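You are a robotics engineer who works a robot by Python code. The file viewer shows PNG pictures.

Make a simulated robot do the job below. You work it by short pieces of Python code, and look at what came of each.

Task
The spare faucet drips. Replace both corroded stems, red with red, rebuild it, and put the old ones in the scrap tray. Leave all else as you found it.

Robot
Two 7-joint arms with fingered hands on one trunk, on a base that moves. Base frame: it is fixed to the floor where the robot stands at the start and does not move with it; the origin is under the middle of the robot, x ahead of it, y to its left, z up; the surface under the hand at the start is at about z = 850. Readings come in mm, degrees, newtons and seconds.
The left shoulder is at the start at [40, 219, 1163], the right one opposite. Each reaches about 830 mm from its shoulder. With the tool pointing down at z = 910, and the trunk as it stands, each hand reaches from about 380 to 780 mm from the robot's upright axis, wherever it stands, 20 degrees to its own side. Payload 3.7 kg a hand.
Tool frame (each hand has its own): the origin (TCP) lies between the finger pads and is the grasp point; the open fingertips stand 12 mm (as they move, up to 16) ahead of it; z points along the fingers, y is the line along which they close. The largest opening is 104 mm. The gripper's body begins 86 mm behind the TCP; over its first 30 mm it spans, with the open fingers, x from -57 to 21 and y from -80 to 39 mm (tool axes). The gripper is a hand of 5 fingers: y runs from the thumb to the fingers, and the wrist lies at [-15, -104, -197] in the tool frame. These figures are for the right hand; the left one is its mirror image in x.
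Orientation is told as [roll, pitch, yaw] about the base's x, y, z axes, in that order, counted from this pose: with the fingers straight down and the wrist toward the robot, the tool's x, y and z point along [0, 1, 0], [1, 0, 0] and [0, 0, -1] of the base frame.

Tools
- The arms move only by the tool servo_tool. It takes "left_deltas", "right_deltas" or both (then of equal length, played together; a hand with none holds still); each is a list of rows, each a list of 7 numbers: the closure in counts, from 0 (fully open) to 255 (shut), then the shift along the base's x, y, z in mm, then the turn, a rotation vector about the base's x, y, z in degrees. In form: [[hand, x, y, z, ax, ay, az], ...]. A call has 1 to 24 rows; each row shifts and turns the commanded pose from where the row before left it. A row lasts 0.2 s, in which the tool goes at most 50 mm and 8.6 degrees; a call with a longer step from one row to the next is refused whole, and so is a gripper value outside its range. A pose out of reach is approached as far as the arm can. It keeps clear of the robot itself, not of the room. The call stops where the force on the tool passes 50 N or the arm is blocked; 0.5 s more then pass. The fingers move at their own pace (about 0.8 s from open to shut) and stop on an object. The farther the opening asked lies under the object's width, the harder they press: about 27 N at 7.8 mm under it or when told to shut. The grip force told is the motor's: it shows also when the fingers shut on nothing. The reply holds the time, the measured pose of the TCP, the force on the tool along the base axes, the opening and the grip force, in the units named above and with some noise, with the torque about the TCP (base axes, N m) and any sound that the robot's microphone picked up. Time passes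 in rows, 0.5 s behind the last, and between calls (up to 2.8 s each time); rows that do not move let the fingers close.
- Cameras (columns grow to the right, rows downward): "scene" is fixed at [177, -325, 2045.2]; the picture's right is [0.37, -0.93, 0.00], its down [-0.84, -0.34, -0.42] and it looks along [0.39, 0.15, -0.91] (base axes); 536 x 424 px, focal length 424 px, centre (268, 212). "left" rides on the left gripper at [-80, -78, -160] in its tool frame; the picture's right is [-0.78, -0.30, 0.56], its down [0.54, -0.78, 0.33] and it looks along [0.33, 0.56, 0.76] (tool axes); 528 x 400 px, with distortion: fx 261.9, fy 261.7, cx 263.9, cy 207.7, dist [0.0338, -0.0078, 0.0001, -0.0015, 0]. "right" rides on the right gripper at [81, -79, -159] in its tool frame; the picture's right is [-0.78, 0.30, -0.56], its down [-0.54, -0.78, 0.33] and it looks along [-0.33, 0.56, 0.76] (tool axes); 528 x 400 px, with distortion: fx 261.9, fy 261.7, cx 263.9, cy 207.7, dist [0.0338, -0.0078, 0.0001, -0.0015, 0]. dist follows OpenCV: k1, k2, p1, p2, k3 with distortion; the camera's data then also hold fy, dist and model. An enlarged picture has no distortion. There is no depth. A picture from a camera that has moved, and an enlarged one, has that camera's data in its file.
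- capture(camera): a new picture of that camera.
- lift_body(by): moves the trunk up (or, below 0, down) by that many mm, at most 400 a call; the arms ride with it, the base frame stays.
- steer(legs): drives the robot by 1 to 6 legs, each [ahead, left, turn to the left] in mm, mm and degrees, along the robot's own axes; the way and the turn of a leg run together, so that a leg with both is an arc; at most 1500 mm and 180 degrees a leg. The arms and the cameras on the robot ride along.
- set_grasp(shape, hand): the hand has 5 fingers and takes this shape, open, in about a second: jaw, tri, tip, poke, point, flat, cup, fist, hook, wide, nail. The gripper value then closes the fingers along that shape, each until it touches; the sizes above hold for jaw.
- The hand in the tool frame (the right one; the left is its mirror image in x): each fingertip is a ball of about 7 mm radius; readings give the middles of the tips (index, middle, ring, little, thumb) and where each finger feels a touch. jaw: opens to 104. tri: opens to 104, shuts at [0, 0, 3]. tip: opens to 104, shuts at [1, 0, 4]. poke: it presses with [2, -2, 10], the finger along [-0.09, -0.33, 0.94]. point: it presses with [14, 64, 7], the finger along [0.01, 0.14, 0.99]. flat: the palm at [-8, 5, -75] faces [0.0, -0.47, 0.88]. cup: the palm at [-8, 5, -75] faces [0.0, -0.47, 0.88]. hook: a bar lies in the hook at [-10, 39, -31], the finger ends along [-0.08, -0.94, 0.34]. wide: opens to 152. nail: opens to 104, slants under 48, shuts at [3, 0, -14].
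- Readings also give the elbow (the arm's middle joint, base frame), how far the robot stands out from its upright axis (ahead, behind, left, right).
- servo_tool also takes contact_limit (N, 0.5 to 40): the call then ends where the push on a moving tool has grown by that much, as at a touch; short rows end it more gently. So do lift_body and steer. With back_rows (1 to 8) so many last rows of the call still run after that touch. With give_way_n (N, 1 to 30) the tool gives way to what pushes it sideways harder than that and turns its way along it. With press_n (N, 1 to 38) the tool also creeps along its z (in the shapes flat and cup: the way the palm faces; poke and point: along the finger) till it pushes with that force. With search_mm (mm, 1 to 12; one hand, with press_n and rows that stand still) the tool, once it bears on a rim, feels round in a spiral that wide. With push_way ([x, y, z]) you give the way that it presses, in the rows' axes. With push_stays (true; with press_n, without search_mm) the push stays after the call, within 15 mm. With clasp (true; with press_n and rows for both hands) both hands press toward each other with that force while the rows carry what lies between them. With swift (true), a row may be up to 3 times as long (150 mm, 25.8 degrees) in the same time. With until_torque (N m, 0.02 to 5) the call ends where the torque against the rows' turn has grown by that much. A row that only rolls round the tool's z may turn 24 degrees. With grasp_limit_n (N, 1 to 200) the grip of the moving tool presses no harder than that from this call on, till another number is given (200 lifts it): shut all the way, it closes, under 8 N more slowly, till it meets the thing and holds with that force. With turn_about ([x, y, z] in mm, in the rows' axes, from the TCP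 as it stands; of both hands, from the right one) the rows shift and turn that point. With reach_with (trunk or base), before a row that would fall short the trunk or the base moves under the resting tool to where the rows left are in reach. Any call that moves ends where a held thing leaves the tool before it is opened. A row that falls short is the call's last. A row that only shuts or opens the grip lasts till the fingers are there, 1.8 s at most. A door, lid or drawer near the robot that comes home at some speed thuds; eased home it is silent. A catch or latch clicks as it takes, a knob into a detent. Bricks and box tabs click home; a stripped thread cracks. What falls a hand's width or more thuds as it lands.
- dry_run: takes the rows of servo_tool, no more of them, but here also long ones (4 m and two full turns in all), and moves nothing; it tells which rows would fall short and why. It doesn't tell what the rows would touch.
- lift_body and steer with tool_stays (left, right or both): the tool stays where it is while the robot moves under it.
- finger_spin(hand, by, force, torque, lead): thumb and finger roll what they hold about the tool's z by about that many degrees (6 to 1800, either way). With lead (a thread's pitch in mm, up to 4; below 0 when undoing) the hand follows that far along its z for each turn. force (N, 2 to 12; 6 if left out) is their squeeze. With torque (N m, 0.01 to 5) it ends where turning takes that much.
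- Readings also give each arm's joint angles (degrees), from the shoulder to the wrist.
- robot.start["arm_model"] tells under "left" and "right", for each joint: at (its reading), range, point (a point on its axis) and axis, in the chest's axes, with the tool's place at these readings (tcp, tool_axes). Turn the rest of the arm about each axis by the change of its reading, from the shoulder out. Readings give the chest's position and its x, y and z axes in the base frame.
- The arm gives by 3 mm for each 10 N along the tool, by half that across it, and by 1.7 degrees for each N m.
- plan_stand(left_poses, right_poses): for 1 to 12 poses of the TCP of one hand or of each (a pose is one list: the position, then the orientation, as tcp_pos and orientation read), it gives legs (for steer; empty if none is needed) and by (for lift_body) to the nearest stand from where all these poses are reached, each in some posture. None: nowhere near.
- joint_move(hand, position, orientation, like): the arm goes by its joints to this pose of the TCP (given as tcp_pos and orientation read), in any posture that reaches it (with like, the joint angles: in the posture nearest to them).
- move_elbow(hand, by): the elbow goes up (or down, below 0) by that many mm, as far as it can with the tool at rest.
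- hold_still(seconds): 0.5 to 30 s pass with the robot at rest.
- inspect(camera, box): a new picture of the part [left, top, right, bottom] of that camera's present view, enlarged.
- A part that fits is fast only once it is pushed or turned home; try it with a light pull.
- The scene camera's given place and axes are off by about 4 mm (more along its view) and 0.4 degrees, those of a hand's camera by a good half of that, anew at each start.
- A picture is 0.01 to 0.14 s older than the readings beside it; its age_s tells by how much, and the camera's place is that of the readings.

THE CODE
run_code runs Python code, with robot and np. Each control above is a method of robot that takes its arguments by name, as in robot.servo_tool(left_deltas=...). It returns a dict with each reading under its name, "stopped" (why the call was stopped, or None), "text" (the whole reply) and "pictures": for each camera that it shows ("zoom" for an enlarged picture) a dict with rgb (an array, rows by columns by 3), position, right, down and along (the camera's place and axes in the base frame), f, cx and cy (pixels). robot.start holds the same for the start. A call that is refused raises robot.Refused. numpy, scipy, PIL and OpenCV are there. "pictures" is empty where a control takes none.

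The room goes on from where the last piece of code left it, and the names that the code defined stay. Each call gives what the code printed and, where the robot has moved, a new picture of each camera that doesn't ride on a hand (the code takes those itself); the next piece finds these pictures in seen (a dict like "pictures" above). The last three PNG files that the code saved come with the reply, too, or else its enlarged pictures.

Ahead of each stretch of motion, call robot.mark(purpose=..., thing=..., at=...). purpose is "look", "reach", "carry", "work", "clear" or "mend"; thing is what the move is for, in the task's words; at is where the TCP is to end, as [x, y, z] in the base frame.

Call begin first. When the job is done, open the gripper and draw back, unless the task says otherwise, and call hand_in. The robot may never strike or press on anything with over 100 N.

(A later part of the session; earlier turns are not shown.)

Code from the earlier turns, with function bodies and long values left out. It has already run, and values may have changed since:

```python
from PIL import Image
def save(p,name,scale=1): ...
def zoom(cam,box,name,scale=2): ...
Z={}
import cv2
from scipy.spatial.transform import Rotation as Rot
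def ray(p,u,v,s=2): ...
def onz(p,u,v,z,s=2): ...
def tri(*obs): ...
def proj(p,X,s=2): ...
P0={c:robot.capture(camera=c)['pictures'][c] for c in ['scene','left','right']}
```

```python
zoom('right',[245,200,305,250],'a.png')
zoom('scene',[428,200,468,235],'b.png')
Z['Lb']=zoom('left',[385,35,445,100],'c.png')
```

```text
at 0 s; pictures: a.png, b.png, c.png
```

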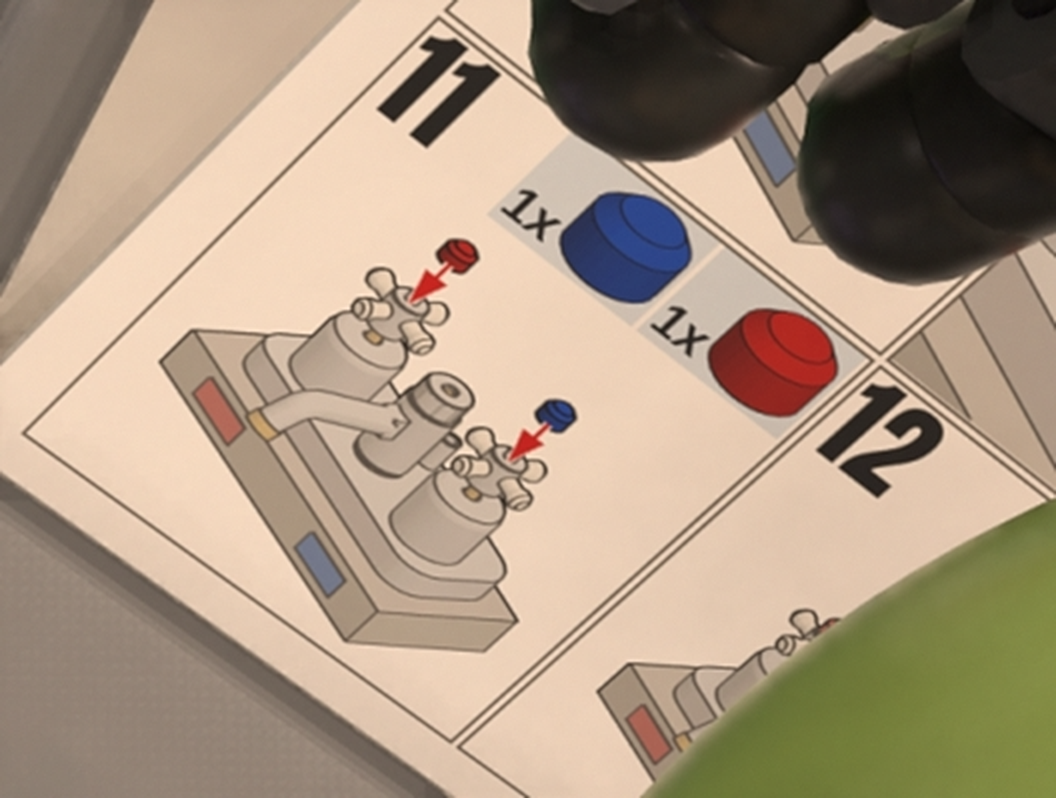

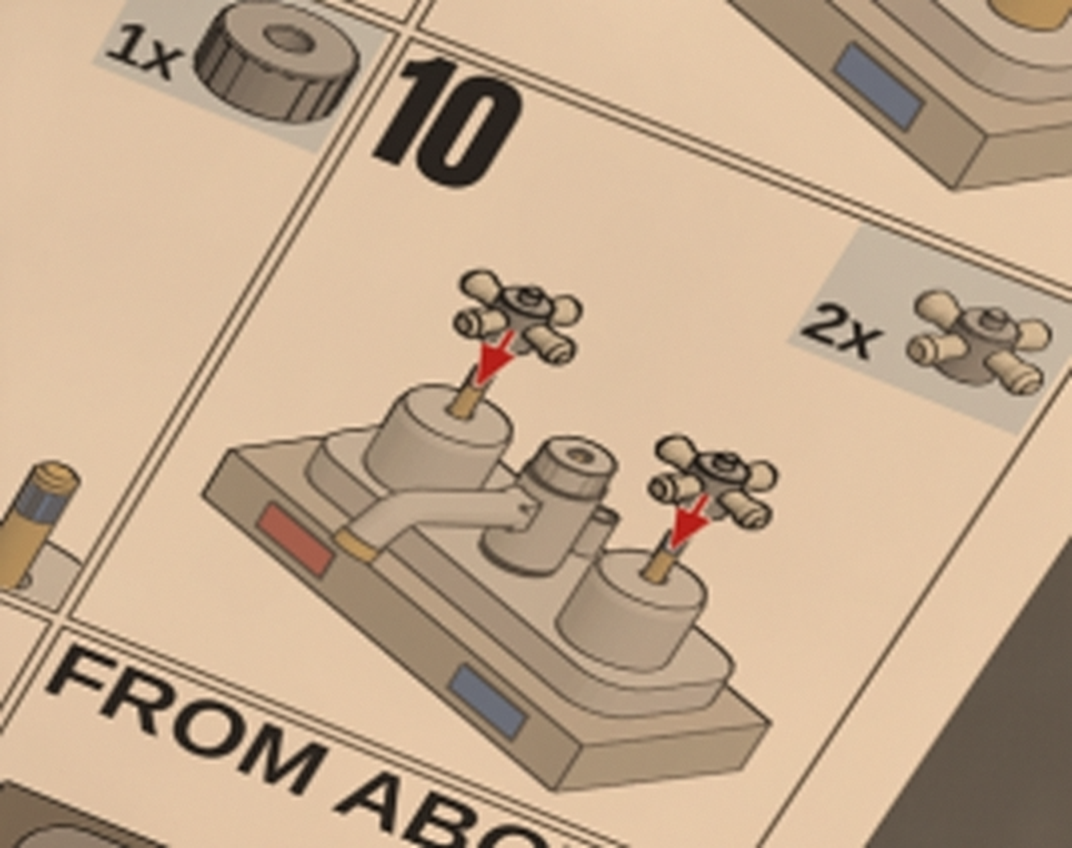

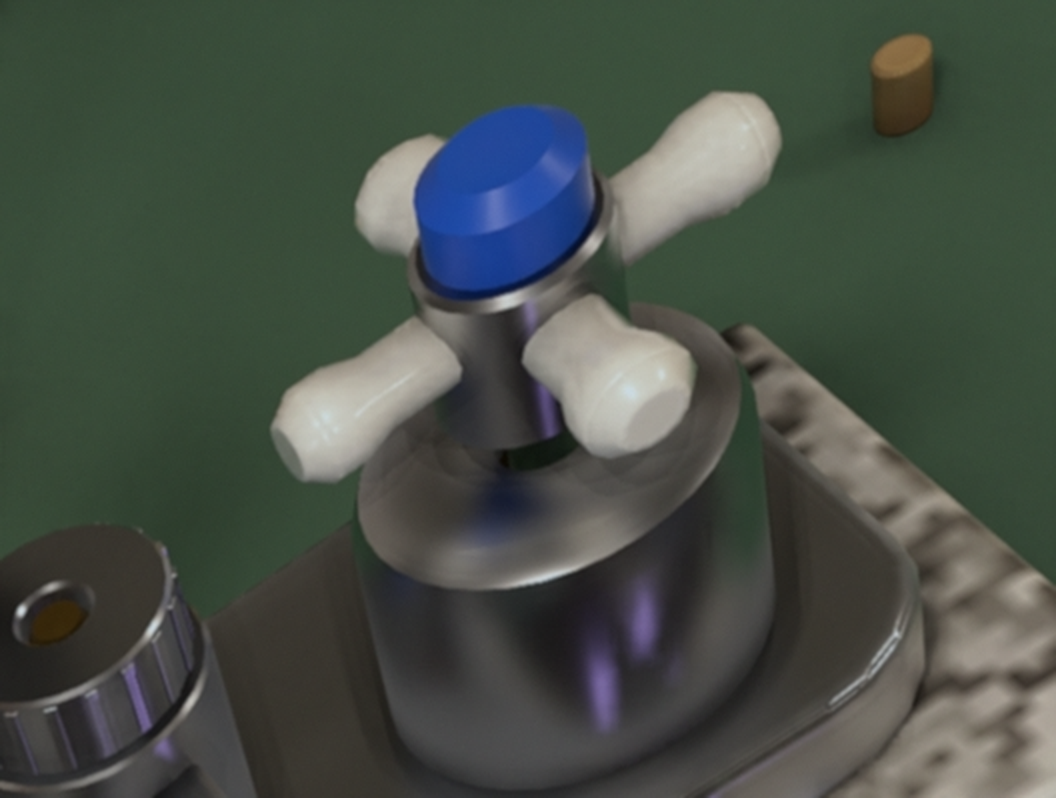

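```python
Lp=[[645,157,980,0,0,-45],[645,157,920,0,0,0],[645,157,1060,0,0,0],[814,337,910,0,0,0],[814,337,990,0,0,0],[660,290,875,0,0,0]]
Rp=[[636,42,980,0,0,45],[636,42,920,0,0,0],[636,42,1060,0,0,0],[797,-156,910,0,0,0],[797,-156,990,0,0,0],[645,157,950,0,0,0],[630,-100,875,0,0,0]]
print(robot.plan_stand(left_poses=Lp,right_poses=Rp)['text'])
for yaw in (0,-30,-50):
    print(yaw,robot.plan_stand(left_poses=Lp,right_poses=Rp+[[600,-670,900,0,0,yaw]])['text'])
    print(yaw,robot.plan_stand(right_poses=[[600,-670,900,0,0,yaw]])['text'])
zoom('scene',[60,230,320,424],'a.png')
```

```text
legs: [[225.0, 0.0, 0.0]]
by: 0.0
0 legs: [[225.0, 0.0, 0.0]]
by: 0.0
0 legs: [[150.0, -150.0, 0.0]]
by: 0.0
-30 legs: [[225.0, 0.0, 0.0]]
by: 0.0
-30 legs: [[75.0, -150.0, 0.0]]
by: 0.0
-50 legs: [[225.0, 0.0, 0.0]]
by: 0.0
-50 legs: [[150.0, -75.0, 0.0]]
by: 0.0
at 0 s; pictures: scene, a.png
```

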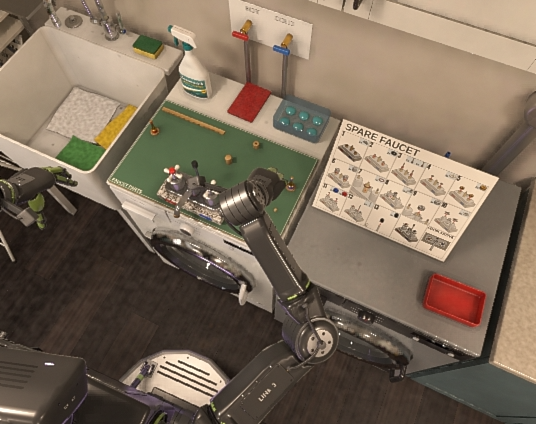

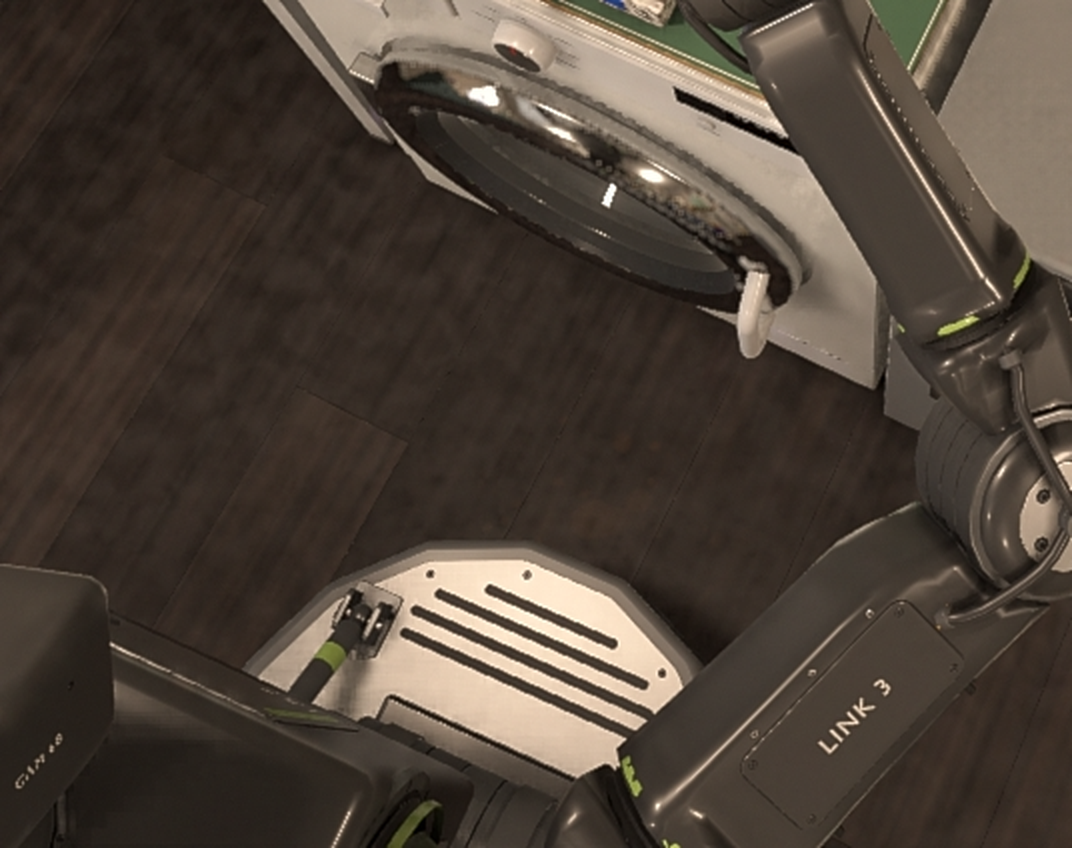

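```python
p=zoom('scene',[60,230,320,424],'a.png')
for z in (0,150,250,300): print(z,onz(p,530,543,z),onz(p,620,578,z),onz(p,430,545,z))
print('washer foot',onz(p,878,388,0), onz(p,390,142,0))
print('door handle',tri((p,752,345),(P0['right'],155,660)),tri((p,752,345),(P0['left'],1050,432)))
import os; os.remove('a.png')
for pose in Lp: print('L',pose,robot.plan_stand(left_poses=[pose])['text'].replace('\n',' '))
for pose in Rp: print('R',pose,robot.plan_stand(right_poses=[pose])['text'].replace('\n',' '))
```

```text
0 [259.6 103.5   0. ] [263.2  -6.    0. ] [216.1 206.6   0. ]
150 [253.5  72.1 150. ] [256.9 -29.4 150. ] [213.2 167.6 150. ]
250 [249.5  51.1 250. ] [252.7 -45.  250. ] [211.3 141.6 250. ]
300 [247.5  40.6 300. ] [250.6 -52.8 300. ] [210.3 128.6 300. ]
washer foot [ 564.8 -195.5    0. ] [621.4 474.1   0. ]
door handle (array([481.9, -94.3, 397.6]), array([1.2, 1.2])) (array([485.7, -93.3, 384.1]), array([0.4, 0.4]))
L [645, 157, 980, 0, 0, -45] legs: [[75.0, 0.0, 0.0]] by: 0.0
L [645, 157, 920, 0, 0, 0] legs: [[75.0, 0.0, 0.0]] by: 0.0
L [645, 157, 1060, 0, 0, 0] legs: [[75.0, 0.0, 0.0]] by: 0.0
L [814, 337, 910, 0, 0, 0] legs: [[225.0, 0.0, 0.0]] by: 0.0
L [814, 337, 990, 0, 0, 0] legs: [[225.0, 0.0, 0.0]] by: 0.0
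L [660, 290, 875, 0, 0, 0] legs: [[75.0, 0.0, 0.0]] by: 0.0
R [636, 42, 980, 0, 0, 45] legs: [[75.0, 0.0, 0.0]] by: 0.0
R [636, 42, 920, 0, 0, 0] legs: [[75.0, 0.0, 0.0]] by: 0.0
R [636, 42, 1060, 0, 0, 0] legs: [[75.0, 75.0, 0.0]] by: 0.0
R [797, -156, 910, 0, 0, 0] legs: [[225.0, 0.0, 0.0]] by: 0.0
R [797, -156, 990, 0, 0, 0] legs: [[225.0, 0.0, 0.0]] by: 0.0
R [645, 157, 950, 0, 0, 0] legs: [[75.0, 150.0, 0.0]] by: 0.0
R [630, -100, 875, 0, 0, 0] legs: [[75.0, 0.0, 0.0]] by: 0.0
at 0 s; pictures: scene, 037_zoom.png
```

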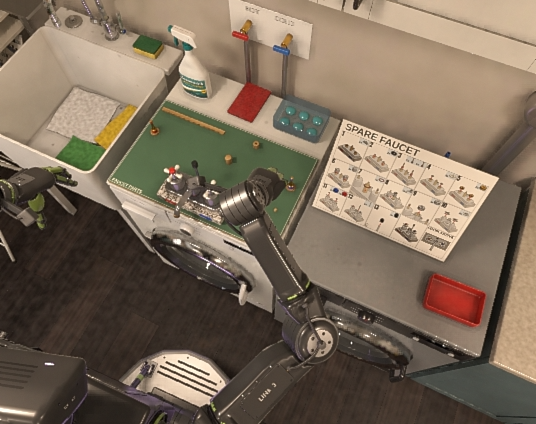

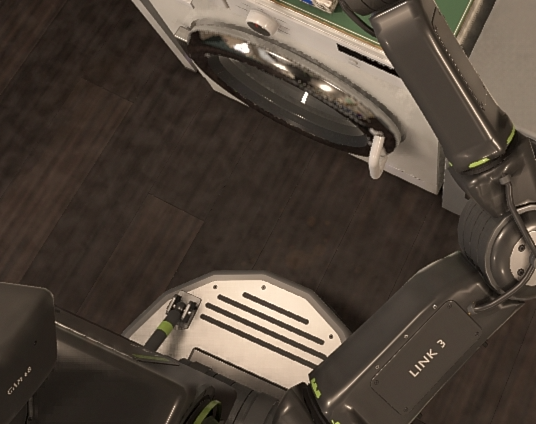

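```python
from PIL import ImageDraw
def sh(P,d): return [[p[0]-d]+p[1:] for p in P]
for d in (160,180,200): print(d,robot.plan_stand(left_poses=sh(Lp,d),right_poses=sh(Rp+[[600,-670,900,0,0,0]],d))['text'].replace('\n',' '))
FEAT={'peg1':[717,-55,884],'peg2':[690,-133,884],'bigpeg':[797,60,900],'holepeg':[885,10,890],'rstem':[814,337,930],'bstem':[788,-153,930],'rcap':[645.8,157.8,995],'bcap':[635.8,41.6,998],'snut':[639.4,99.9,981]}
FEAT['holepeg']=onz(Z['Rp'],786,313,892)
FEAT['cFL']=onz(Z['Ls'],243,217,870); FEAT['cNR']=onz(Z['Rm'],399,648,870); FEAT['cFR']=onz(P0['right'],998/1,657,870,2)
FEAT['cFR']=onz(P0['right'],498,329,870); FEAT['cNL']=onz(P0['left'],556,440,870)
print(FEAT)
def capt(cam): return robot.capture(camera=cam)['pictures'][cam]
def zat(cam,X,mag=6,p=None):
    p=p or capt(cam); H,W=p['rgb'].shape[:2]
    u,v=proj(p,X,1); w,h=W/mag,H/mag
    if not(0<u<W and 0<v<H) or (np.array(X)-p['position'])@p['along']<0: return None
    l=min(max(u-w/2,0),W-w); t=min(max(v-h/2,0),H-h)
    z=robot.inspect(camera=cam,box=[int(round(l)),int(round(t)),int(round(l+w)),int(round(t+h))])['pictures']['zoom']; z['cam']=cam
    return z
def montage(cam,names,fn,half=44,sc=3,cols=4,F=None):
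    F=F or FEAT; p=capt(cam); tiles=[]; T=2*half*sc
    for n in names:
        z=zat(cam,F[n],p=p)
        if z is None: continue
        u,v=proj(z,F[n],1); l,t=int(u-half),int(v-half)
        im=Image.fromarray(z['rgb'].astype(np.uint8)).crop((l,t,l+2*half,t+2*half)).resize((T,T),Image.BICUBIC)
        ImageDraw.Draw(im).text((3,3),n,fill=(255,255,0)); tiles.append((n,z,l,t,im))
    rows=(len(tiles)+cols-1)//cols; M=Image.new('RGB',(cols*T,rows*T)); info={}
    for i,(n,z,l,t,im) in enumerate(tiles):
        M.paste(im,((i%cols)*T,(i//cols)*T)); info[n]=(z,l,t,(i%cols)*T,(i//cols)*T,sc)
    M.save(fn); return info
MI={c:montage(c,list(FEAT),c+'.png') for c in ['scene','left','right']}
```

```text
160 legs: [[75.0, 0.0, 0.0]] by: 0.0
180 legs: [[75.0, -75.0, 0.0]] by: 0.0
200 legs: [[75.0, 0.0, 0.0]] by: 0.0
{'peg1': [717, -55, 884], 'peg2': [690, -133, 884], 'bigpeg': [797, 60, 900], 'holepeg': array([878.5,   5.1, 892. ]), 'rstem': [814, 337, 930], 'bstem': [788, -153, 930], 'rcap': [645.8, 157.8, 995], 'bcap': [635.8, 41.6, 998], 'snut': [639.4, 99.9, 981], 'cFL': array([940.5, 365.3, 870. ]), 'cNR': array([ 565.8, -175.1,  870. ]), 'cFR': array([ 908.5, -193.1,  870. ]), 'cNL': array([598. , 381.3, 870. ])}
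at 0 s; pictures: scene, scene.png, left.png, right.png
```

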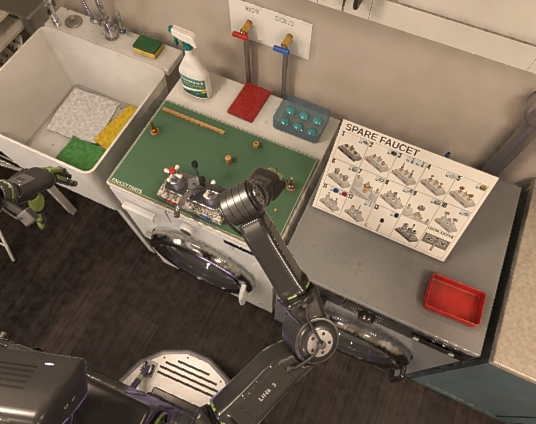

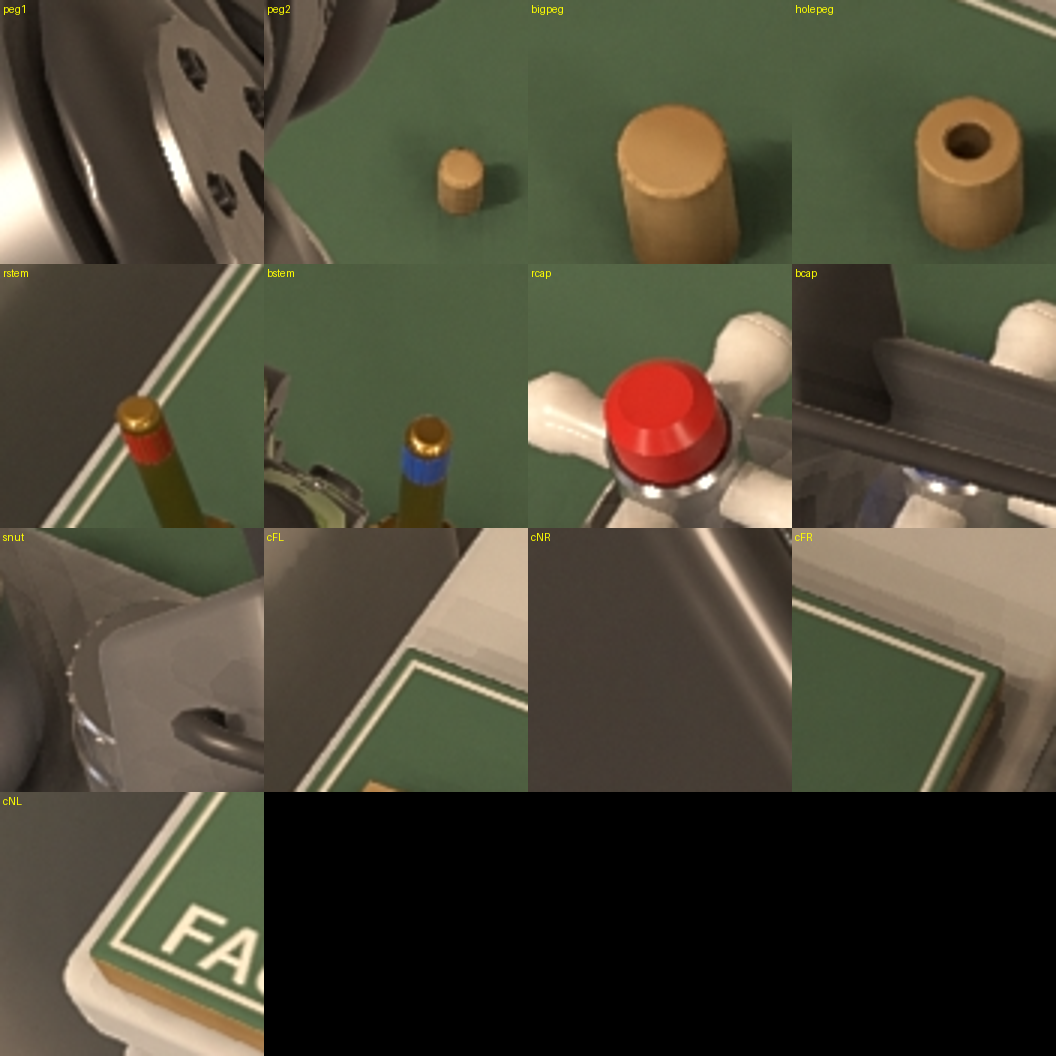

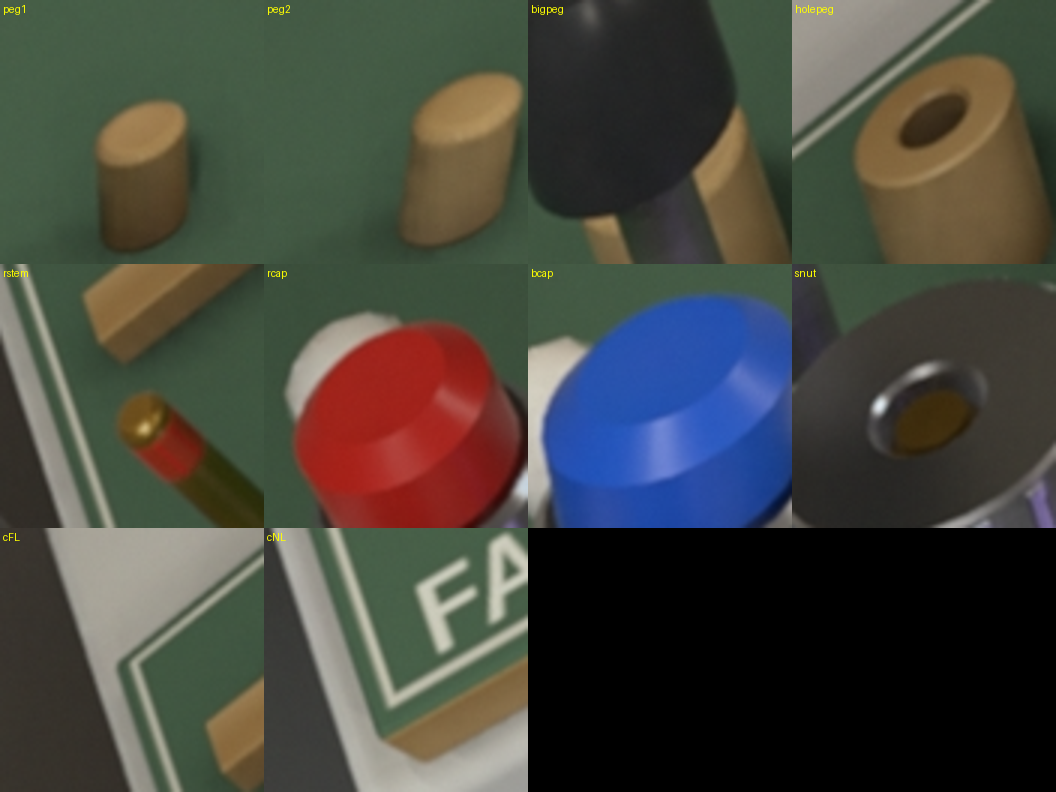

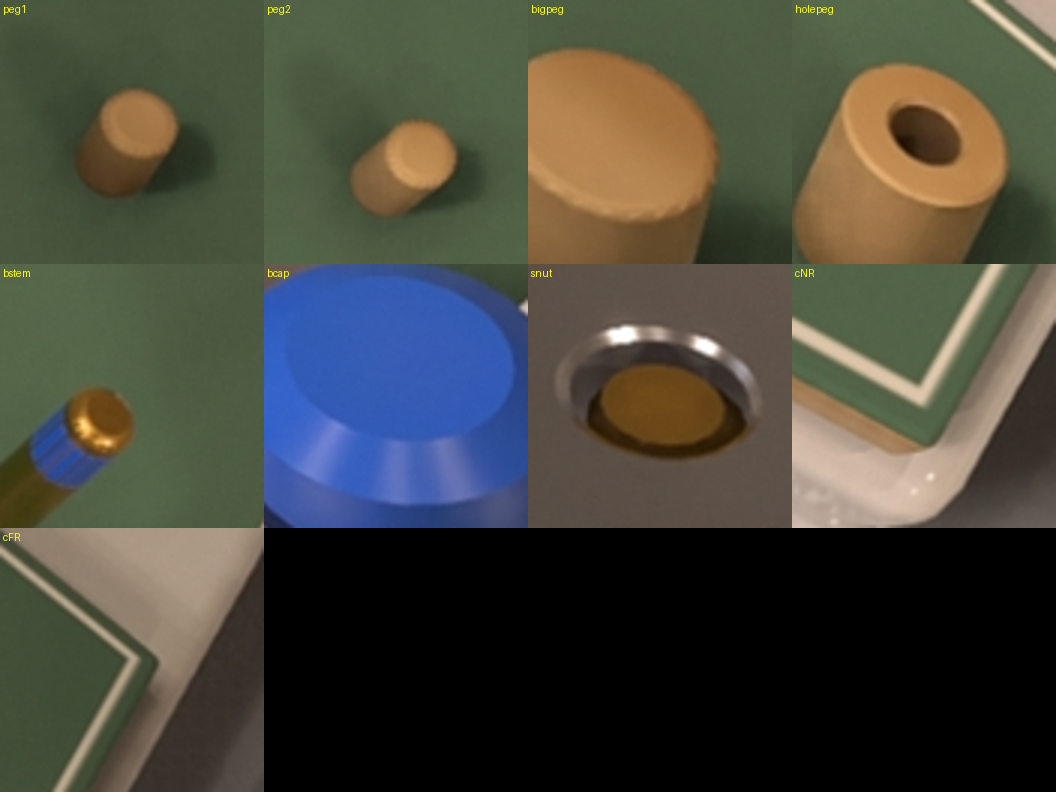

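```python
from scipy.optimize import least_squares
OBS=[]  # (feature, cam, viewkey, pic, u, v)
def slim(z): return {k:v for k,v in z.items() if k!='rgb'}
def addm(info,picks):
    for n,(u,v) in picks.items():
        z,l,t,x0,y0,sc=info[n]
        OBS.append((n,z['cam'],(z['cam'],)+tuple(np.round(z['position'],1)),slim(z),l+(u-x0)/sc,t+(v-y0)/sc))
addm(MI['scene'],{'peg2':(461,167),'bigpeg':(672,150),'holepeg':(968,141),'rstem':(139,409),'bstem':(429,432),'rcap':(659,395),'cFL':(414,662),'cFR':(981,676),'cNL':(115,944)})
addm(MI['left'],{'peg1':(141,131),'peg2':(467,107),'holepeg':(934,119),'rstem':(139,413),'rcap':(380,386),'bcap':(661,357),'snut':(927,410),'cFL':(134,665),'cNL':(391,703)})
addm(MI['right'],{'peg1':(140,121),'peg2':(422,153),'bigpeg':(612,131),'holepeg':(925,134),'bstem':(106,414),'bcap':(400,358),'snut':(659,391),'cNR':(922,397),'cFR':(134,659)})
CAL={c:np.zeros(6) for c in ['scene','left','right']}
def axes(p):
    A=np.array([p['right'],p['down'],p['along']],float).T
    U,_,Vt=np.linalg.svd(A); return U@Vt
def corr(p,cam=None,c=None,e=None):
    c=CAL[cam or p['cam']] if c is None else c
    if e is not None: c=c+e
    A=axes(p); q=dict(p); q['position']=np.array(p['position'])+A@c[:3]
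    B=A@Rot.from_rotvec(np.radians(c[3:])).as_matrix(); q['right'],q['down'],q['along']=B.T; return q
EXTRA=[]
def BA(verbose=True):
    names=sorted({o[0] for o in OBS}); cams=list(CAL); views=sorted({o[2] for o in OBS if o[1]!='scene'})
    x0=np.concatenate([CAL[c] for c in cams]+[np.array(FEAT[n],float) for n in names]+[np.zeros(6*len(views))])
    def un(x):
        C={c:x[6*i:6*i+6] for i,c in enumerate(cams)}; F={n:x[18+3*i:21+3*i] for i,n in enumerate(names)}
        k=18+3*len(names); V={v:x[k+6*i:k+6*i+6] for i,v in enumerate(views)}; return C,F,V
    def res(x):
        C,F,V=un(x); r=[]
        for n,c,vk,p,u,v in OBS: r+=list((proj(corr(p,c=C[c],e=V.get(vk)),F[n],1)-[u,v])/0.8)
        r+=list(C['scene']/[4,4,7,.4,.4,.4])+list(C['left']/[2,2,3,.25,.25,.25])+list(C['right']/[2,2,3,.25,.25,.25])
        for v in views: r+=list(V[v]/[.3,.3,.3,.06,.06,.06])
        cs=[F[n][2] for n in ['cFL','cFR','cNL','cNR'] if n in F]; r+=list((np.array(cs)-np.mean(cs))/0.3)
        r+=[(F['peg1'][2]-F['peg2'][2])/.2,(F['rstem'][2]-F['bstem'][2])/.3,(F['rcap'][2]-F['bcap'][2])/.3]
        for f in EXTRA: r+=list(f(C,F))
        return np.array(r)
    s=least_squares(res,x0,loss='soft_l1'); C,F,V=un(s.x)
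    cov=np.linalg.inv(s.jac.T@s.jac); sd=np.sqrt(np.diag(cov)); sC,sF,_=un(sd)
    CAL.update(C); FEAT.update(F)
    if verbose:
        for c in cams: print(c,np.round(C[c],2).tolist(),np.round(sC[c],2).tolist())
        for n in names: print(n,F[n],sF[n])
        rr=s.fun[:2*len(OBS)].reshape(-1,2)*.8; print('rms',rr.std(),[(OBS[i][0],OBS[i][1],rr[i]) for i in range(len(OBS)) if np.abs(rr[i]).max()>2])
BA()
# arm model
AM=robot.start['arm_model']
def fk(h,q):
    m=AM[h]; R=np.eye(3); t=np.zeros(3); pts=[]
    for i in range(7):
        a=np.array(m['axis'][i]); a=a/np.linalg.norm(a); pt=np.array(m['point'][i]); pts.append(R@pt+t)
        Ri=Rot.from_rotvec(a*np.radians(q[i]-m['at'][i])).as_matrix()
        t=R@(pt-Ri@pt)+t; R=R@Ri
    return R@np.array(m['tcp'])+t, R@np.array(m['tool_axes']).T, pts
R0=np.array([[0,1,0],[1,0,0],[0,0,-1.]]).T
def Rof(o): return Rot.from_euler('xyz',o,degrees=True).as_matrix()@R0
def ik(h,pos,o,q0,chest):
    lo,hi=np.array(AM[h]['range']).T; Rt=Rof(o); mid=(lo+hi)/2
    def f(q):
        p,R,_=fk(h,q); return np.r_[p+chest-pos,5*np.degrees(Rot.from_matrix(R@Rt.T).as_rotvec()),0.6*((q-mid)/(hi-lo)*2)**5,0.002*(q-q0)]
    s=least_squares(f,np.clip(q0,lo+.1,hi-.1),bounds=(lo,hi)); return s.x,np.linalg.norm(s.fun[:6]),np.min(np.minimum(s.x-lo,hi-s.x)),fk(h,s.x)[2][3]+chest
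for d,dz in ((180,0),(180,-80)):
  for h,P in (('left',Lp),('right',Rp+[[600,-670,900,0,0,0],[600,-670,900,0,0,-30]])):
    for pose in P:
        q,e,m,el=ik(h,np.array(pose[:3]),pose[3:],np.array(AM[h]['at']),np.array([1.8+d,1.4,1162.7+dz])); print(d,dz,h,pose,q.round(0),round(e,1),round(m),el.round(0))
```

```text
scene [-2.24, 0.76, 2.7, 0.16, -0.02, -0.19] [3.69, 3.04, 6.22, 0.16, 0.17, 0.17]
left [-0.87, 0.33, 1.42, -0.23, -0.05, 0.04] [1.78, 1.85, 2.41, 0.25, 0.15, 0.16]
right [1.67, 0.7, 0.39, -0.02, 0.05, -0.0] [2.3, 1.66, 2.4, 0.17, 0.19, 0.17]
bcap [640.   42.  995.3] [2.9 2.1 3.6]
bigpeg [798.8  62.6 893.9] [4.9 2.9 6.6]
bstem [ 789.3 -155.1  923.6] [4.  2.9 4.6]
cFL [948.3 371.8 861.1] [5.6 4.2 5.5]
cFR [ 917.5 -198.1  861.1] [5.2 3.3 5.4]
cNL [597.4 390.3 861.1] [3.1 4.  5.5]
cNR [ 567.5 -179.4  861.1] [2.7 2.9 5.5]
holepeg [886.9   4.1 883.3] [4.7 2.7 5.1]
peg1 [724.4 -57.1 873.1] [3.6 2.5 4.8]
peg2 [ 695.  -140.2  873.1] [3.4 2.7 4.8]
rcap [646.5 161.4 995.2] [3.  2.3 3.6]
rstem [815.9 342.2 923.7] [4.4 3.6 4.6]
snut [643.4 101.8 973.3] [2.9 2.2 3.8]
rms 0.19382892733731213 []
180 0 left [645, 157, 980, 0, 0, -45] [-50. 134.  40. 115. 100. -27.  14.] 0.0 13 [ 404.  439. 1301.]
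180 0 left [645, 157, 920, 0, 0, 0] [-61. 142.  45. 123.  52. -54. 101.] 0.0 5 [ 454.  402. 1278.]
180 0 left [645, 157, 1060, 0, 0, 0] [-46. 137.  57. 121.  79. -63.  79.] 0.0 10 [ 404.  423. 1324.]
180 0 left [814, 337, 910, 0, 0, 0] [-66. 142.  32.  74. 100. -24.  35.] 0.0 0 [ 461.  407. 1253.]
180 0 left [814, 337, 990, 0, 0, 0] [-59. 139.  38.  75. 104. -35.  29.] 0.0 7 [ 439.  419. 1279.]
180 0 left [660, 290, 875, 0, 0, 0] [-54. 131.  22. 116.  41. -34.  95.] 0.0 12 [ 403.  455. 1273.]
180 0 right [636, 42, 980, 0, 0, 45] [  96.   24.  -95.  107. -111.   58. -134.] 0.0 37 [ 516. -330. 1193.]
180 0 right [636, 42, 920, 0, 0, 0] [  97.   10. -106.  106. -125.   80.  -77.] 0.0 33 [ 534. -256. 1195.]
180 0 right [636, 42, 1060, 0, 0, 0] [ 115.   12.  -99.  104. -104.   82.  -86.] 0.0 33 [ 506. -263. 1295.]
180 0 right [797, -156, 910, 0, 0, 0] [  87.   34.  -96.   85. -124.   61. -119.] 0.0 40 [ 492. -382. 1149.]
180 0 right [797, -156, 990, 0, 0, 0] [  95.   35.  -93.   85. -116.   67. -123.] 0.0 48 [ 490. -384. 1186.]
180 0 right [645, 157, 950, 0, 0, 0] [  96.   -9.  -99.   83. -120.   83.  -83.] 0.0 14 [ 528. -148. 1193.]
180 0 right [630, -100, 875, 0, 0, 0] [  86.   38. -104.  121. -140.   77.  -86.] 0.0 23 [ 481. -397. 1139.]
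180 0 right [600, -670, 900, 0, 0, 0] [   1.  102.  -31.   87.  -90.   22. -172.] 76.0 0 [ 236. -531. 1220.]
180 0 right [600, -670, 900, 0, 0, -30] [  62.   92.  -76.   77.  -99.   42. -158.] 0.0 14 [ 232. -536. 1162.]
180 -80 left [645, 157, 980, 0, 0, -45] [-44. 131.  49. 112. 112. -40.   7.] 0.0 16 [ 381.  448. 1235.]
180 -80 left [645, 157, 920, 0, 0, 0] [-52. 139.  51. 123.  68. -59.  88.] 0.0 8 [ 423.  417. 1228.]
180 -80 left [645, 157, 1060, 0, 0, 0] [-41. 137.  65. 114.  91. -71.  69.] 0.0 10 [ 388.  422. 1262.]
180 -80 left [814, 337, 910, 0, 0, 0] [-59. 139.  38.  75. 104. -35.  29.] 0.0 7 [ 439.  419. 1199.]
180 -80 left [814, 337, 990, 0, 0, 0] [-54. 138.  46.  72. 107. -47.  23.] 0.0 9 [ 426.  422. 1217.]
180 -80 left [660, 290, 875, 0, 0, 0] [-42. 125.  26. 119.  63. -40.  73.] 0.0 22 [ 361.  473. 1214.]
180 -80 right [636, 42, 980, 0, 0, 45] [ 102.   24.  -87.  104. -100.   66. -139.] 0.0 33 [ 511. -328. 1146.]
180 -80 right [636, 42, 920, 0, 0, 0] [ 107.   11. -102.  106. -113.   81.  -81.] 0.0 34 [ 521. -261. 1174.]
180 -80 right [636, 42, 1060, 0, 0, 0] [124.  11. -96.  97. -93.  84. -94.] 0.0 31 [ 480. -262. 1260.]
180 -80 right [797, -156, 910, 0, 0, 0] [  95.   35.  -93.   85. -116.   67. -123.] 0.0 48 [ 490. -384. 1106.]
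180 -80 right [797, -156, 990, 0, 0, 0] [ 103.   34.  -91.   82. -108.   73. -128.] 0.0 42 [ 488. -377. 1146.]
180 -80 right [645, 157, 950, 0, 0, 0] [ 108.   -9.  -97.   82. -109.   84.  -87.] 0.0 14 [ 516. -149. 1175.]
180 -80 right [630, -100, 875, 0, 0, 0] [  97.   39. -100.  124. -126.   81.  -90.] 0.0 20 [ 478. -402. 1110.]
180 -80 right [600, -670, 900, 0, 0, 0] [  21.  104.  -36.   89.  -90.   37. -172.] 84.0 0 [ 212. -529. 1149.]
180 -80 right [600, -670, 900, 0, 0, -30] [  67.   93.  -66.   78. -100.   56. -162.] 0.0 10 [ 224. -536. 1090.]
at 0 s; pictures: none, as the robot has not moved
```

```python
rng=np.random.default_rng(0); ch=np.array([181.8,1.4,1162.7])
lo,hi=np.array(AM['left']['range']).T; sols=[]
for i in range(40):
    q,e,m,el=ik('left',np.array([646,161,1060]),[0,0,-45],rng.uniform(lo,hi),ch)
    if e<1: sols.append((round(m),q.round(0).tolist(),el.round(0).tolist()))
for s in sorted(sols,reverse=True)[:25]: print(s)
```

```text
(32, [98.0, 57.0, -82.0, 112.0, 92.0, -66.0, 12.0], [409.0, 473.0, 1193.0])
(32, [93.0, 56.0, -75.0, 112.0, 90.0, -69.0, 13.0], [413.0, 472.0, 1178.0])
(32, [78.0, 52.0, -56.0, 112.0, 84.0, -79.0, 12.0], [426.0, 459.0, 1131.0])
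(32, [77.0, 51.0, -54.0, 112.0, 84.0, -80.0, 12.0], [427.0, 458.0, 1127.0])
(32, [75.0, 50.0, -51.0, 112.0, 83.0, -82.0, 12.0], [430.0, 454.0, 1119.0])
(32, [73.0, 50.0, -49.0, 112.0, 82.0, -83.0, 12.0], [431.0, 451.0, 1113.0])
(17, [-44.0, 130.0, 49.0, 112.0, 112.0, -41.0, 6.0], [380.0, 451.0, 1311.0])
(16, [-43.0, 131.0, 47.0, 112.0, 113.0, -40.0, 5.0], [379.0, 448.0, 1317.0])
(5, [97.0, 57.0, -81.0, 112.0, -88.0, 66.0, -167.0], [409.0, 473.0, 1192.0])
(5, [90.0, 56.0, -72.0, 112.0, -91.0, 70.0, -167.0], [415.0, 471.0, 1172.0])
(5, [89.0, 55.0, -71.0, 112.0, -91.0, 71.0, -167.0], [416.0, 470.0, 1169.0])
(4, [99.0, 57.0, -83.0, 112.0, -87.0, 65.0, -168.0], [408.0, 474.0, 1196.0])
(4, [81.0, 53.0, -60.0, 112.0, -94.0, 77.0, -168.0], [423.0, 463.0, 1142.0])
(3, [-30.0, 144.0, 26.0, 112.0, -40.0, 26.0, 166.0], [365.0, 398.0, 1383.0])
(3, [-30.0, 144.0, 26.0, 112.0, -40.0, 26.0, 166.0], [365.0, 397.0, 1383.0])
(3, [-30.0, 144.0, 26.0, 112.0, -40.0, 26.0, 166.0], [365.0, 397.0, 1383.0])
(3, [-30.0, 144.0, 26.0, 112.0, -40.0, 25.0, 166.0], [365.0, 397.0, 1384.0])
(2, [-29.0, 145.0, 25.0, 112.0, -39.0, 25.0, 165.0], [365.0, 395.0, 1385.0])
(0, [-50.0, 128.0, 57.0, 112.0, -73.0, 46.0, -172.0], [385.0, 461.0, 1288.0])
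at 0 s; pictures: none, as the robot has not moved
```

```python
qL=np.array([98,57,-82,112,92,-66,12.])
for pose in Lp+[[646,161,980,0,0,45],[730,260,870,0,0,-45],[640,300,870,0,0,-45]]:
    q,e,m,el=ik('left',np.array(pose[:3]),pose[3:],qL,ch); print(pose,q.round(0),round(e,1),round(m),el.round(0))
for k,c in [('Lf','left'),('Lb','left'),('Ls','left'),('Lm','left'),('Rf','right'),('Rs','right'),('Rp','right'),('Rm','right'),('Sf','scene'),('S1','scene'),('S2','scene'),('S3','scene'),('Sm','scene')]: Z[k]['cam']=c
def circ(c,r,n=48):
    t=np.linspace(0,2*np.pi,n+1); return np.array(c,float)+np.c_[r*np.cos(t),r*np.sin(t),0*t]
def overlay(p,curves,fn,s=2,crop=None):
    q=corr(p); im=Image.fromarray(p['rgb'].astype(np.uint8)); im=im.resize((im.width*s,im.height*s),Image.LANCZOS); d=ImageDraw.Draw(im)
    cols=[(255,255,0),(0,255,255),(255,0,255),(255,128,0),(255,255,255)]
    for i,cv in enumerate(curves):
        pts=[tuple(proj(q,X,s)) for X in cv]
        for a in pts: d.ellipse([a[0]-1,a[1]-1,a[0]+1,a[1]+1],fill=cols[i%5])
    if crop: im=im.crop(crop)
    im.save(fn); return im
def axis_rz(p,u,v,c,s=2):
    # where a pixel's ray passes the vertical axis through c: height and miss distance
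    o,d=ray(corr(p),u,v,s); t=((np.array(c[:2])-o[:2])@d[:2])/(d[:2]@d[:2]); X=o+t*d; return X[2],np.linalg.norm(X[:2]-c[:2])
b=FEAT['bcap']; r_=FEAT['rcap']
print('blue arm ends',tri((corr(Z['Lb']),657,420),(corr(Z['Rf']),256,472)))
for (u,v) in [(255,353),(400,355),(422,457),(268,460)]: print('blue bulb',onz(corr(Z['Rf']),u,v,975)-b)
for (u,v) in [(240,231),(365,194),(398,297),(271,336)]: print('red bulb',onz(corr(Z['Sf']),u,v,975)-r_)
for (u,v) in [(187,461),(318,371),(281,466)]: print('red bulb',onz(corr(Z['Lf']),u,v,975)-r_)
for (u,v) in [(328,422),(725,145),(630,395)]: print('blue bulb',onz(corr(Z['Lb']),u,v,975)-b)
def stack(c): return [circ([c[0],c[1],z],r) for z,r in [(995.3,6),(992,9.5),(984,11),(964,11),(950,24),(905,26)]]
overlay(Z['Lb'],stack(b),'a.png'); overlay(Z['Rf'],stack(b),'b.png',s=3,crop=(200,400,900,1000)); overlay(Z['Sf'],stack(r_),'c.png')
```

```text
[645, 157, 980, 0, 0, -45] [ 85.  57. -81. 115.  81. -59.  14.] 0.0 29 [ 407.  476. 1150.]
[645, 157, 920, 0, 0, 0] [ 82.  49. -91. 123.  46. -78.  79.] 0.0 21 [ 440.  447. 1135.]
[645, 157, 1060, 0, 0, 0] [111.  48. -95. 121.  72. -81.  74.] 0.0 23 [ 431.  444. 1242.]
[814, 337, 910, 0, 0, 0] [ 78.  50. -82.  74.  66. -54.  30.] 0.0 61 [ 434.  451. 1123.]
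[814, 337, 990, 0, 0, 0] [ 88.  51. -82.  75.  71. -62.  27.] 0.0 53 [ 435.  453. 1159.]
[660, 290, 875, 0, 0, 0] [ 68.  68. -82. 116.  46. -60.  58.] 0.0 28 [ 347.  507. 1115.]
[646, 161, 980, 0, 0, 45] [ 114.   30. -115.  115.   74.  -92.  127.] 0.0 23 [ 482.  365. 1270.]
[730, 260, 870, 0, 0, -45] [ 70.  56. -78.  86.  91. -49. -21.] 0.0 58 [ 404.  471. 1100.]
[640, 300, 870, 0, 0, -45] [ 68.  73. -82. 105.  92. -43. -19.] 0.0 39 [ 322.  518. 1126.]
blue arm ends (array([611.7,  43.8, 973.1]), array([0.9, 0.9]))
blue bulb [  0.4  22.4 -20.3]
blue bulb [ 22.1  -1.9 -20.3]
blue bulb [ -1.5 -24.  -20.3]
blue bulb [-23.8   1.9 -20.3]
red bulb [  0.3  22.9 -20.2]
red bulb [ 22.2  -1.8 -20.2]
red bulb [ -1.9 -23.6 -20.2]
red bulb [-24.2   1.2 -20.2]
red bulb [  0.4  21.7 -20.2]
red bulb [ -2.5 -23.5 -20.2]
red bulb [-24.7   1.2 -20.2]
blue bulb [ -0.   24.2 -20.3]
blue bulb [ -2.6 -24.  -20.3]
blue bulb [-25.4   2.1 -20.3]
at 0 s; pictures: a.png, b.png, c.png
```

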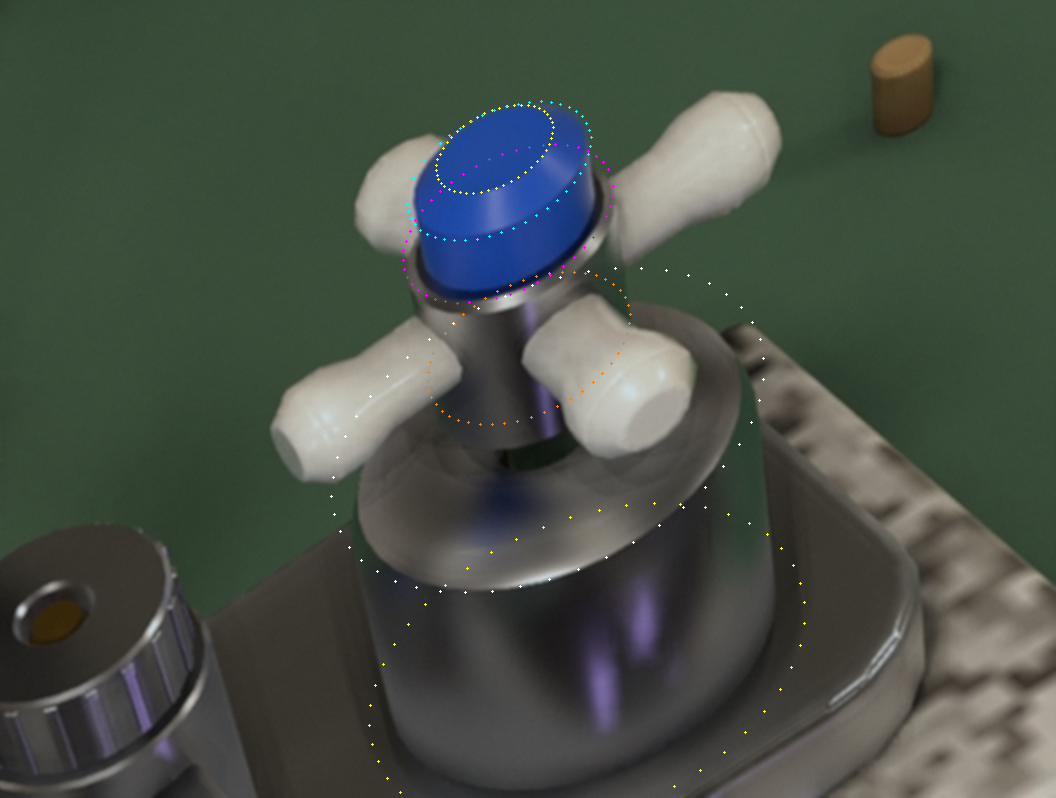

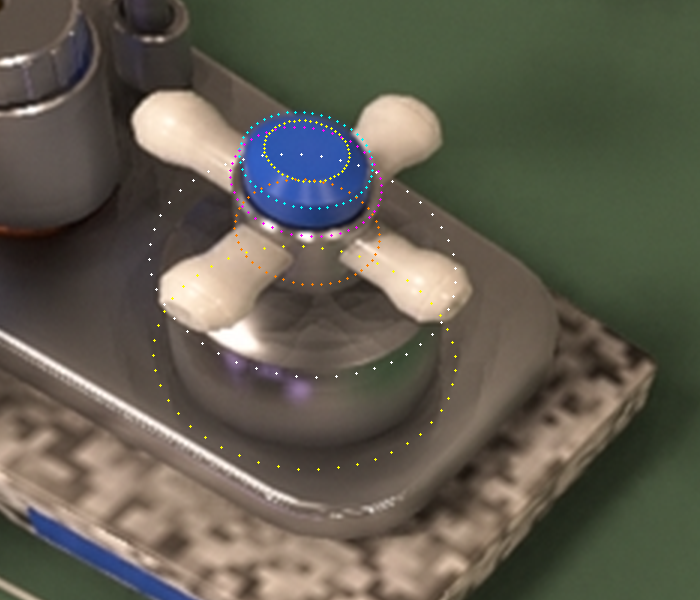

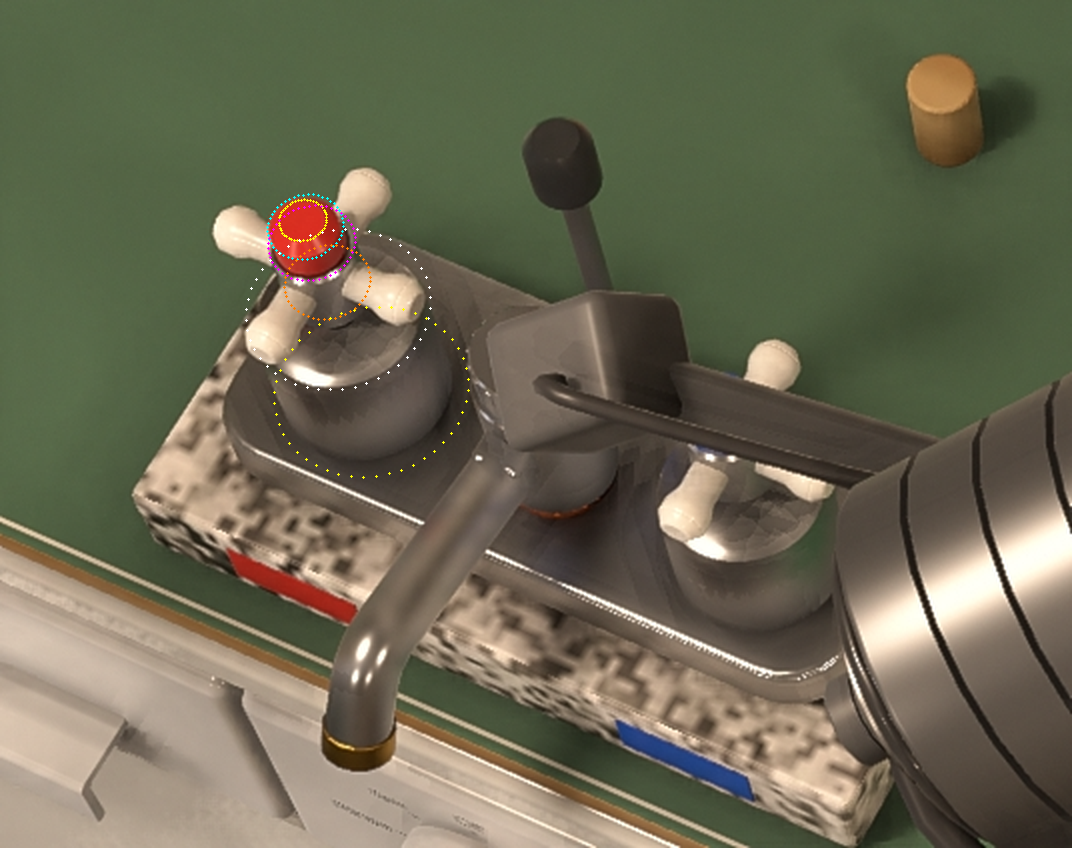

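```python
S=dict(robot.start); LOG=[]
def upd(r,show=None):
    S.update({k:v for k,v in r.items() if k!='pictures'}); LOG.append(r['text'])
    if show: st(show,r)
    return r
def st(h,r=None):
    r=r or S
    print(h,'t',S['clock'],'pos',S[h+'_tcp_pos'],'ori',S[h+'_orientation'],'F',S[h+'_force'],'T',S[h+'_torque'],'gap',S[h+'_finger_gap'],'grip',S[h+'_grasp_force'],'stop',r.get('stopped'))
    known=('clock','left_','right_','trunk travel','robot x','stands out','chest ')
    for l in r['text'].split('\n'):
        if not l.startswith(known) or (l.startswith(h) and 'touch' in l.split(':')[0]): print('   |',l)
robot.mark(purpose='reach',thing='red handle of the faucet',at=[646,161,1110])
upd(robot.set_grasp(shape='tip',hand='left')); upd(robot.set_grasp(shape='tip',hand='right'))
r=upd(robot.steer(legs=[[180,0,0]])); print(r['text'])
```

```text
clock: 4.1
left_tcp_pos: [569.5, 282.1, 1171.3]
left_orientation: [0.0, 0.2, 0.4]
left_force: [-0.5, 0.0, -0.1]
left_torque: [-0.01, 0.0, 0.02]
left_finger_gap: 103.9
left_grasp_force: 0.1
left_shape: tip
left_fingertips: [[0.1, 58.3, 1.8], [8.9, -4.0, -47.5], [24.8, -7.1, -54.8], [35.9, -8.5, -61.1], [-0.1, -59.9, 1.7]]
left_joint angles: [-2.6, 120.6, 32.4, 122.9, 104.3, -68.5, 48.6]
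left_elbow: [243.8, 486.9, 1331.7]
right_tcp_pos: [745.9, -145.2, 1178.5]
right_orientation: [-0.1, 0.2, 0.3]
right_force: [-0.8, 0.0, -0.7]
right_torque: [-0.01, -0.03, 0.0]
right_finger_gap: 104.1
right_grasp_force: 0.1
right_shape: tip
right_fingertips: [[0.2, 57.8, 1.5], [-8.9, -3.8, -47.0], [-25.1, -7.2, -54.5], [-36.2, -8.5, -60.9], [-0.7, -60.4, 2.1]]
right_joint angles: [95.4, 28.5, -55.8, 86.0, -119.4, 103.9, -134.5]
right_elbow: [507.7, -351.6, 1202.7]
trunk travel left (down, up): [-400.0, 71.0]
robot x, y, heading: [183.1, 3.8, 0.4]
stands out: [633.0, 343.0, 566.0, 434.0]
chest position: [182.8, 0.0, 1163.6]
chest axes: [[1.0, 0.0047, -0.0024], [-0.0047, 1.0, -0.0008], [0.0024, 0.0008, 1.0]]
at 4 s; pictures: scene
```

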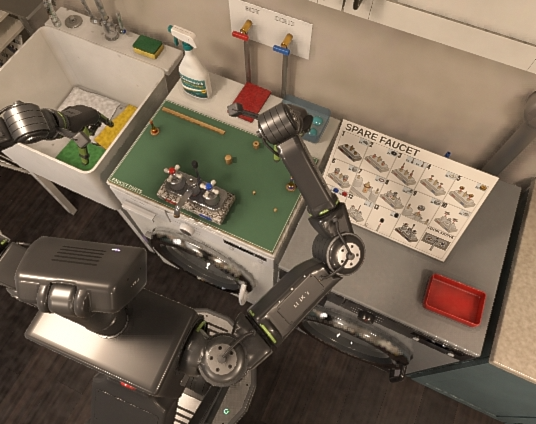

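```python
_zat=zat
def montage(cam,names,fn,half=44,sc=3,cols=4,F=None):
    F=F or FEAT; p=capt(cam); tiles=[]; T=2*half*sc
    for n in names:
        z=zat(cam,F[n],p=p)
        if z is None: continue
        u,v=proj(corr(z),F[n],1); l,t=int(u-half),int(v-half)
        im=Image.fromarray(z['rgb'].astype(np.uint8)).crop((l,t,l+2*half,t+2*half)).resize((T,T),Image.BICUBIC)
        d=ImageDraw.Draw(im); d.text((3,3),n,fill=(255,255,0)); tiles.append((n,z,l,t,im))
    rows=(len(tiles)+cols-1)//cols; M=Image.new('RGB',(cols*T,rows*T)); info={}
    for i,(n,z,l,t,im) in enumerate(tiles):
        M.paste(im,((i%cols)*T,(i//cols)*T)); info[n]=(z,l,t,(i%cols)*T,(i//cols)*T,sc)
    M.save(fn); return info
MI={c:montage(c,list(FEAT) if c!='scene' else ['peg1','bcap','snut','cNR'],c+'.png') for c in ['scene','left','right']}
```

```text
at 4 s; pictures: scene.png, left.png, right.png
```

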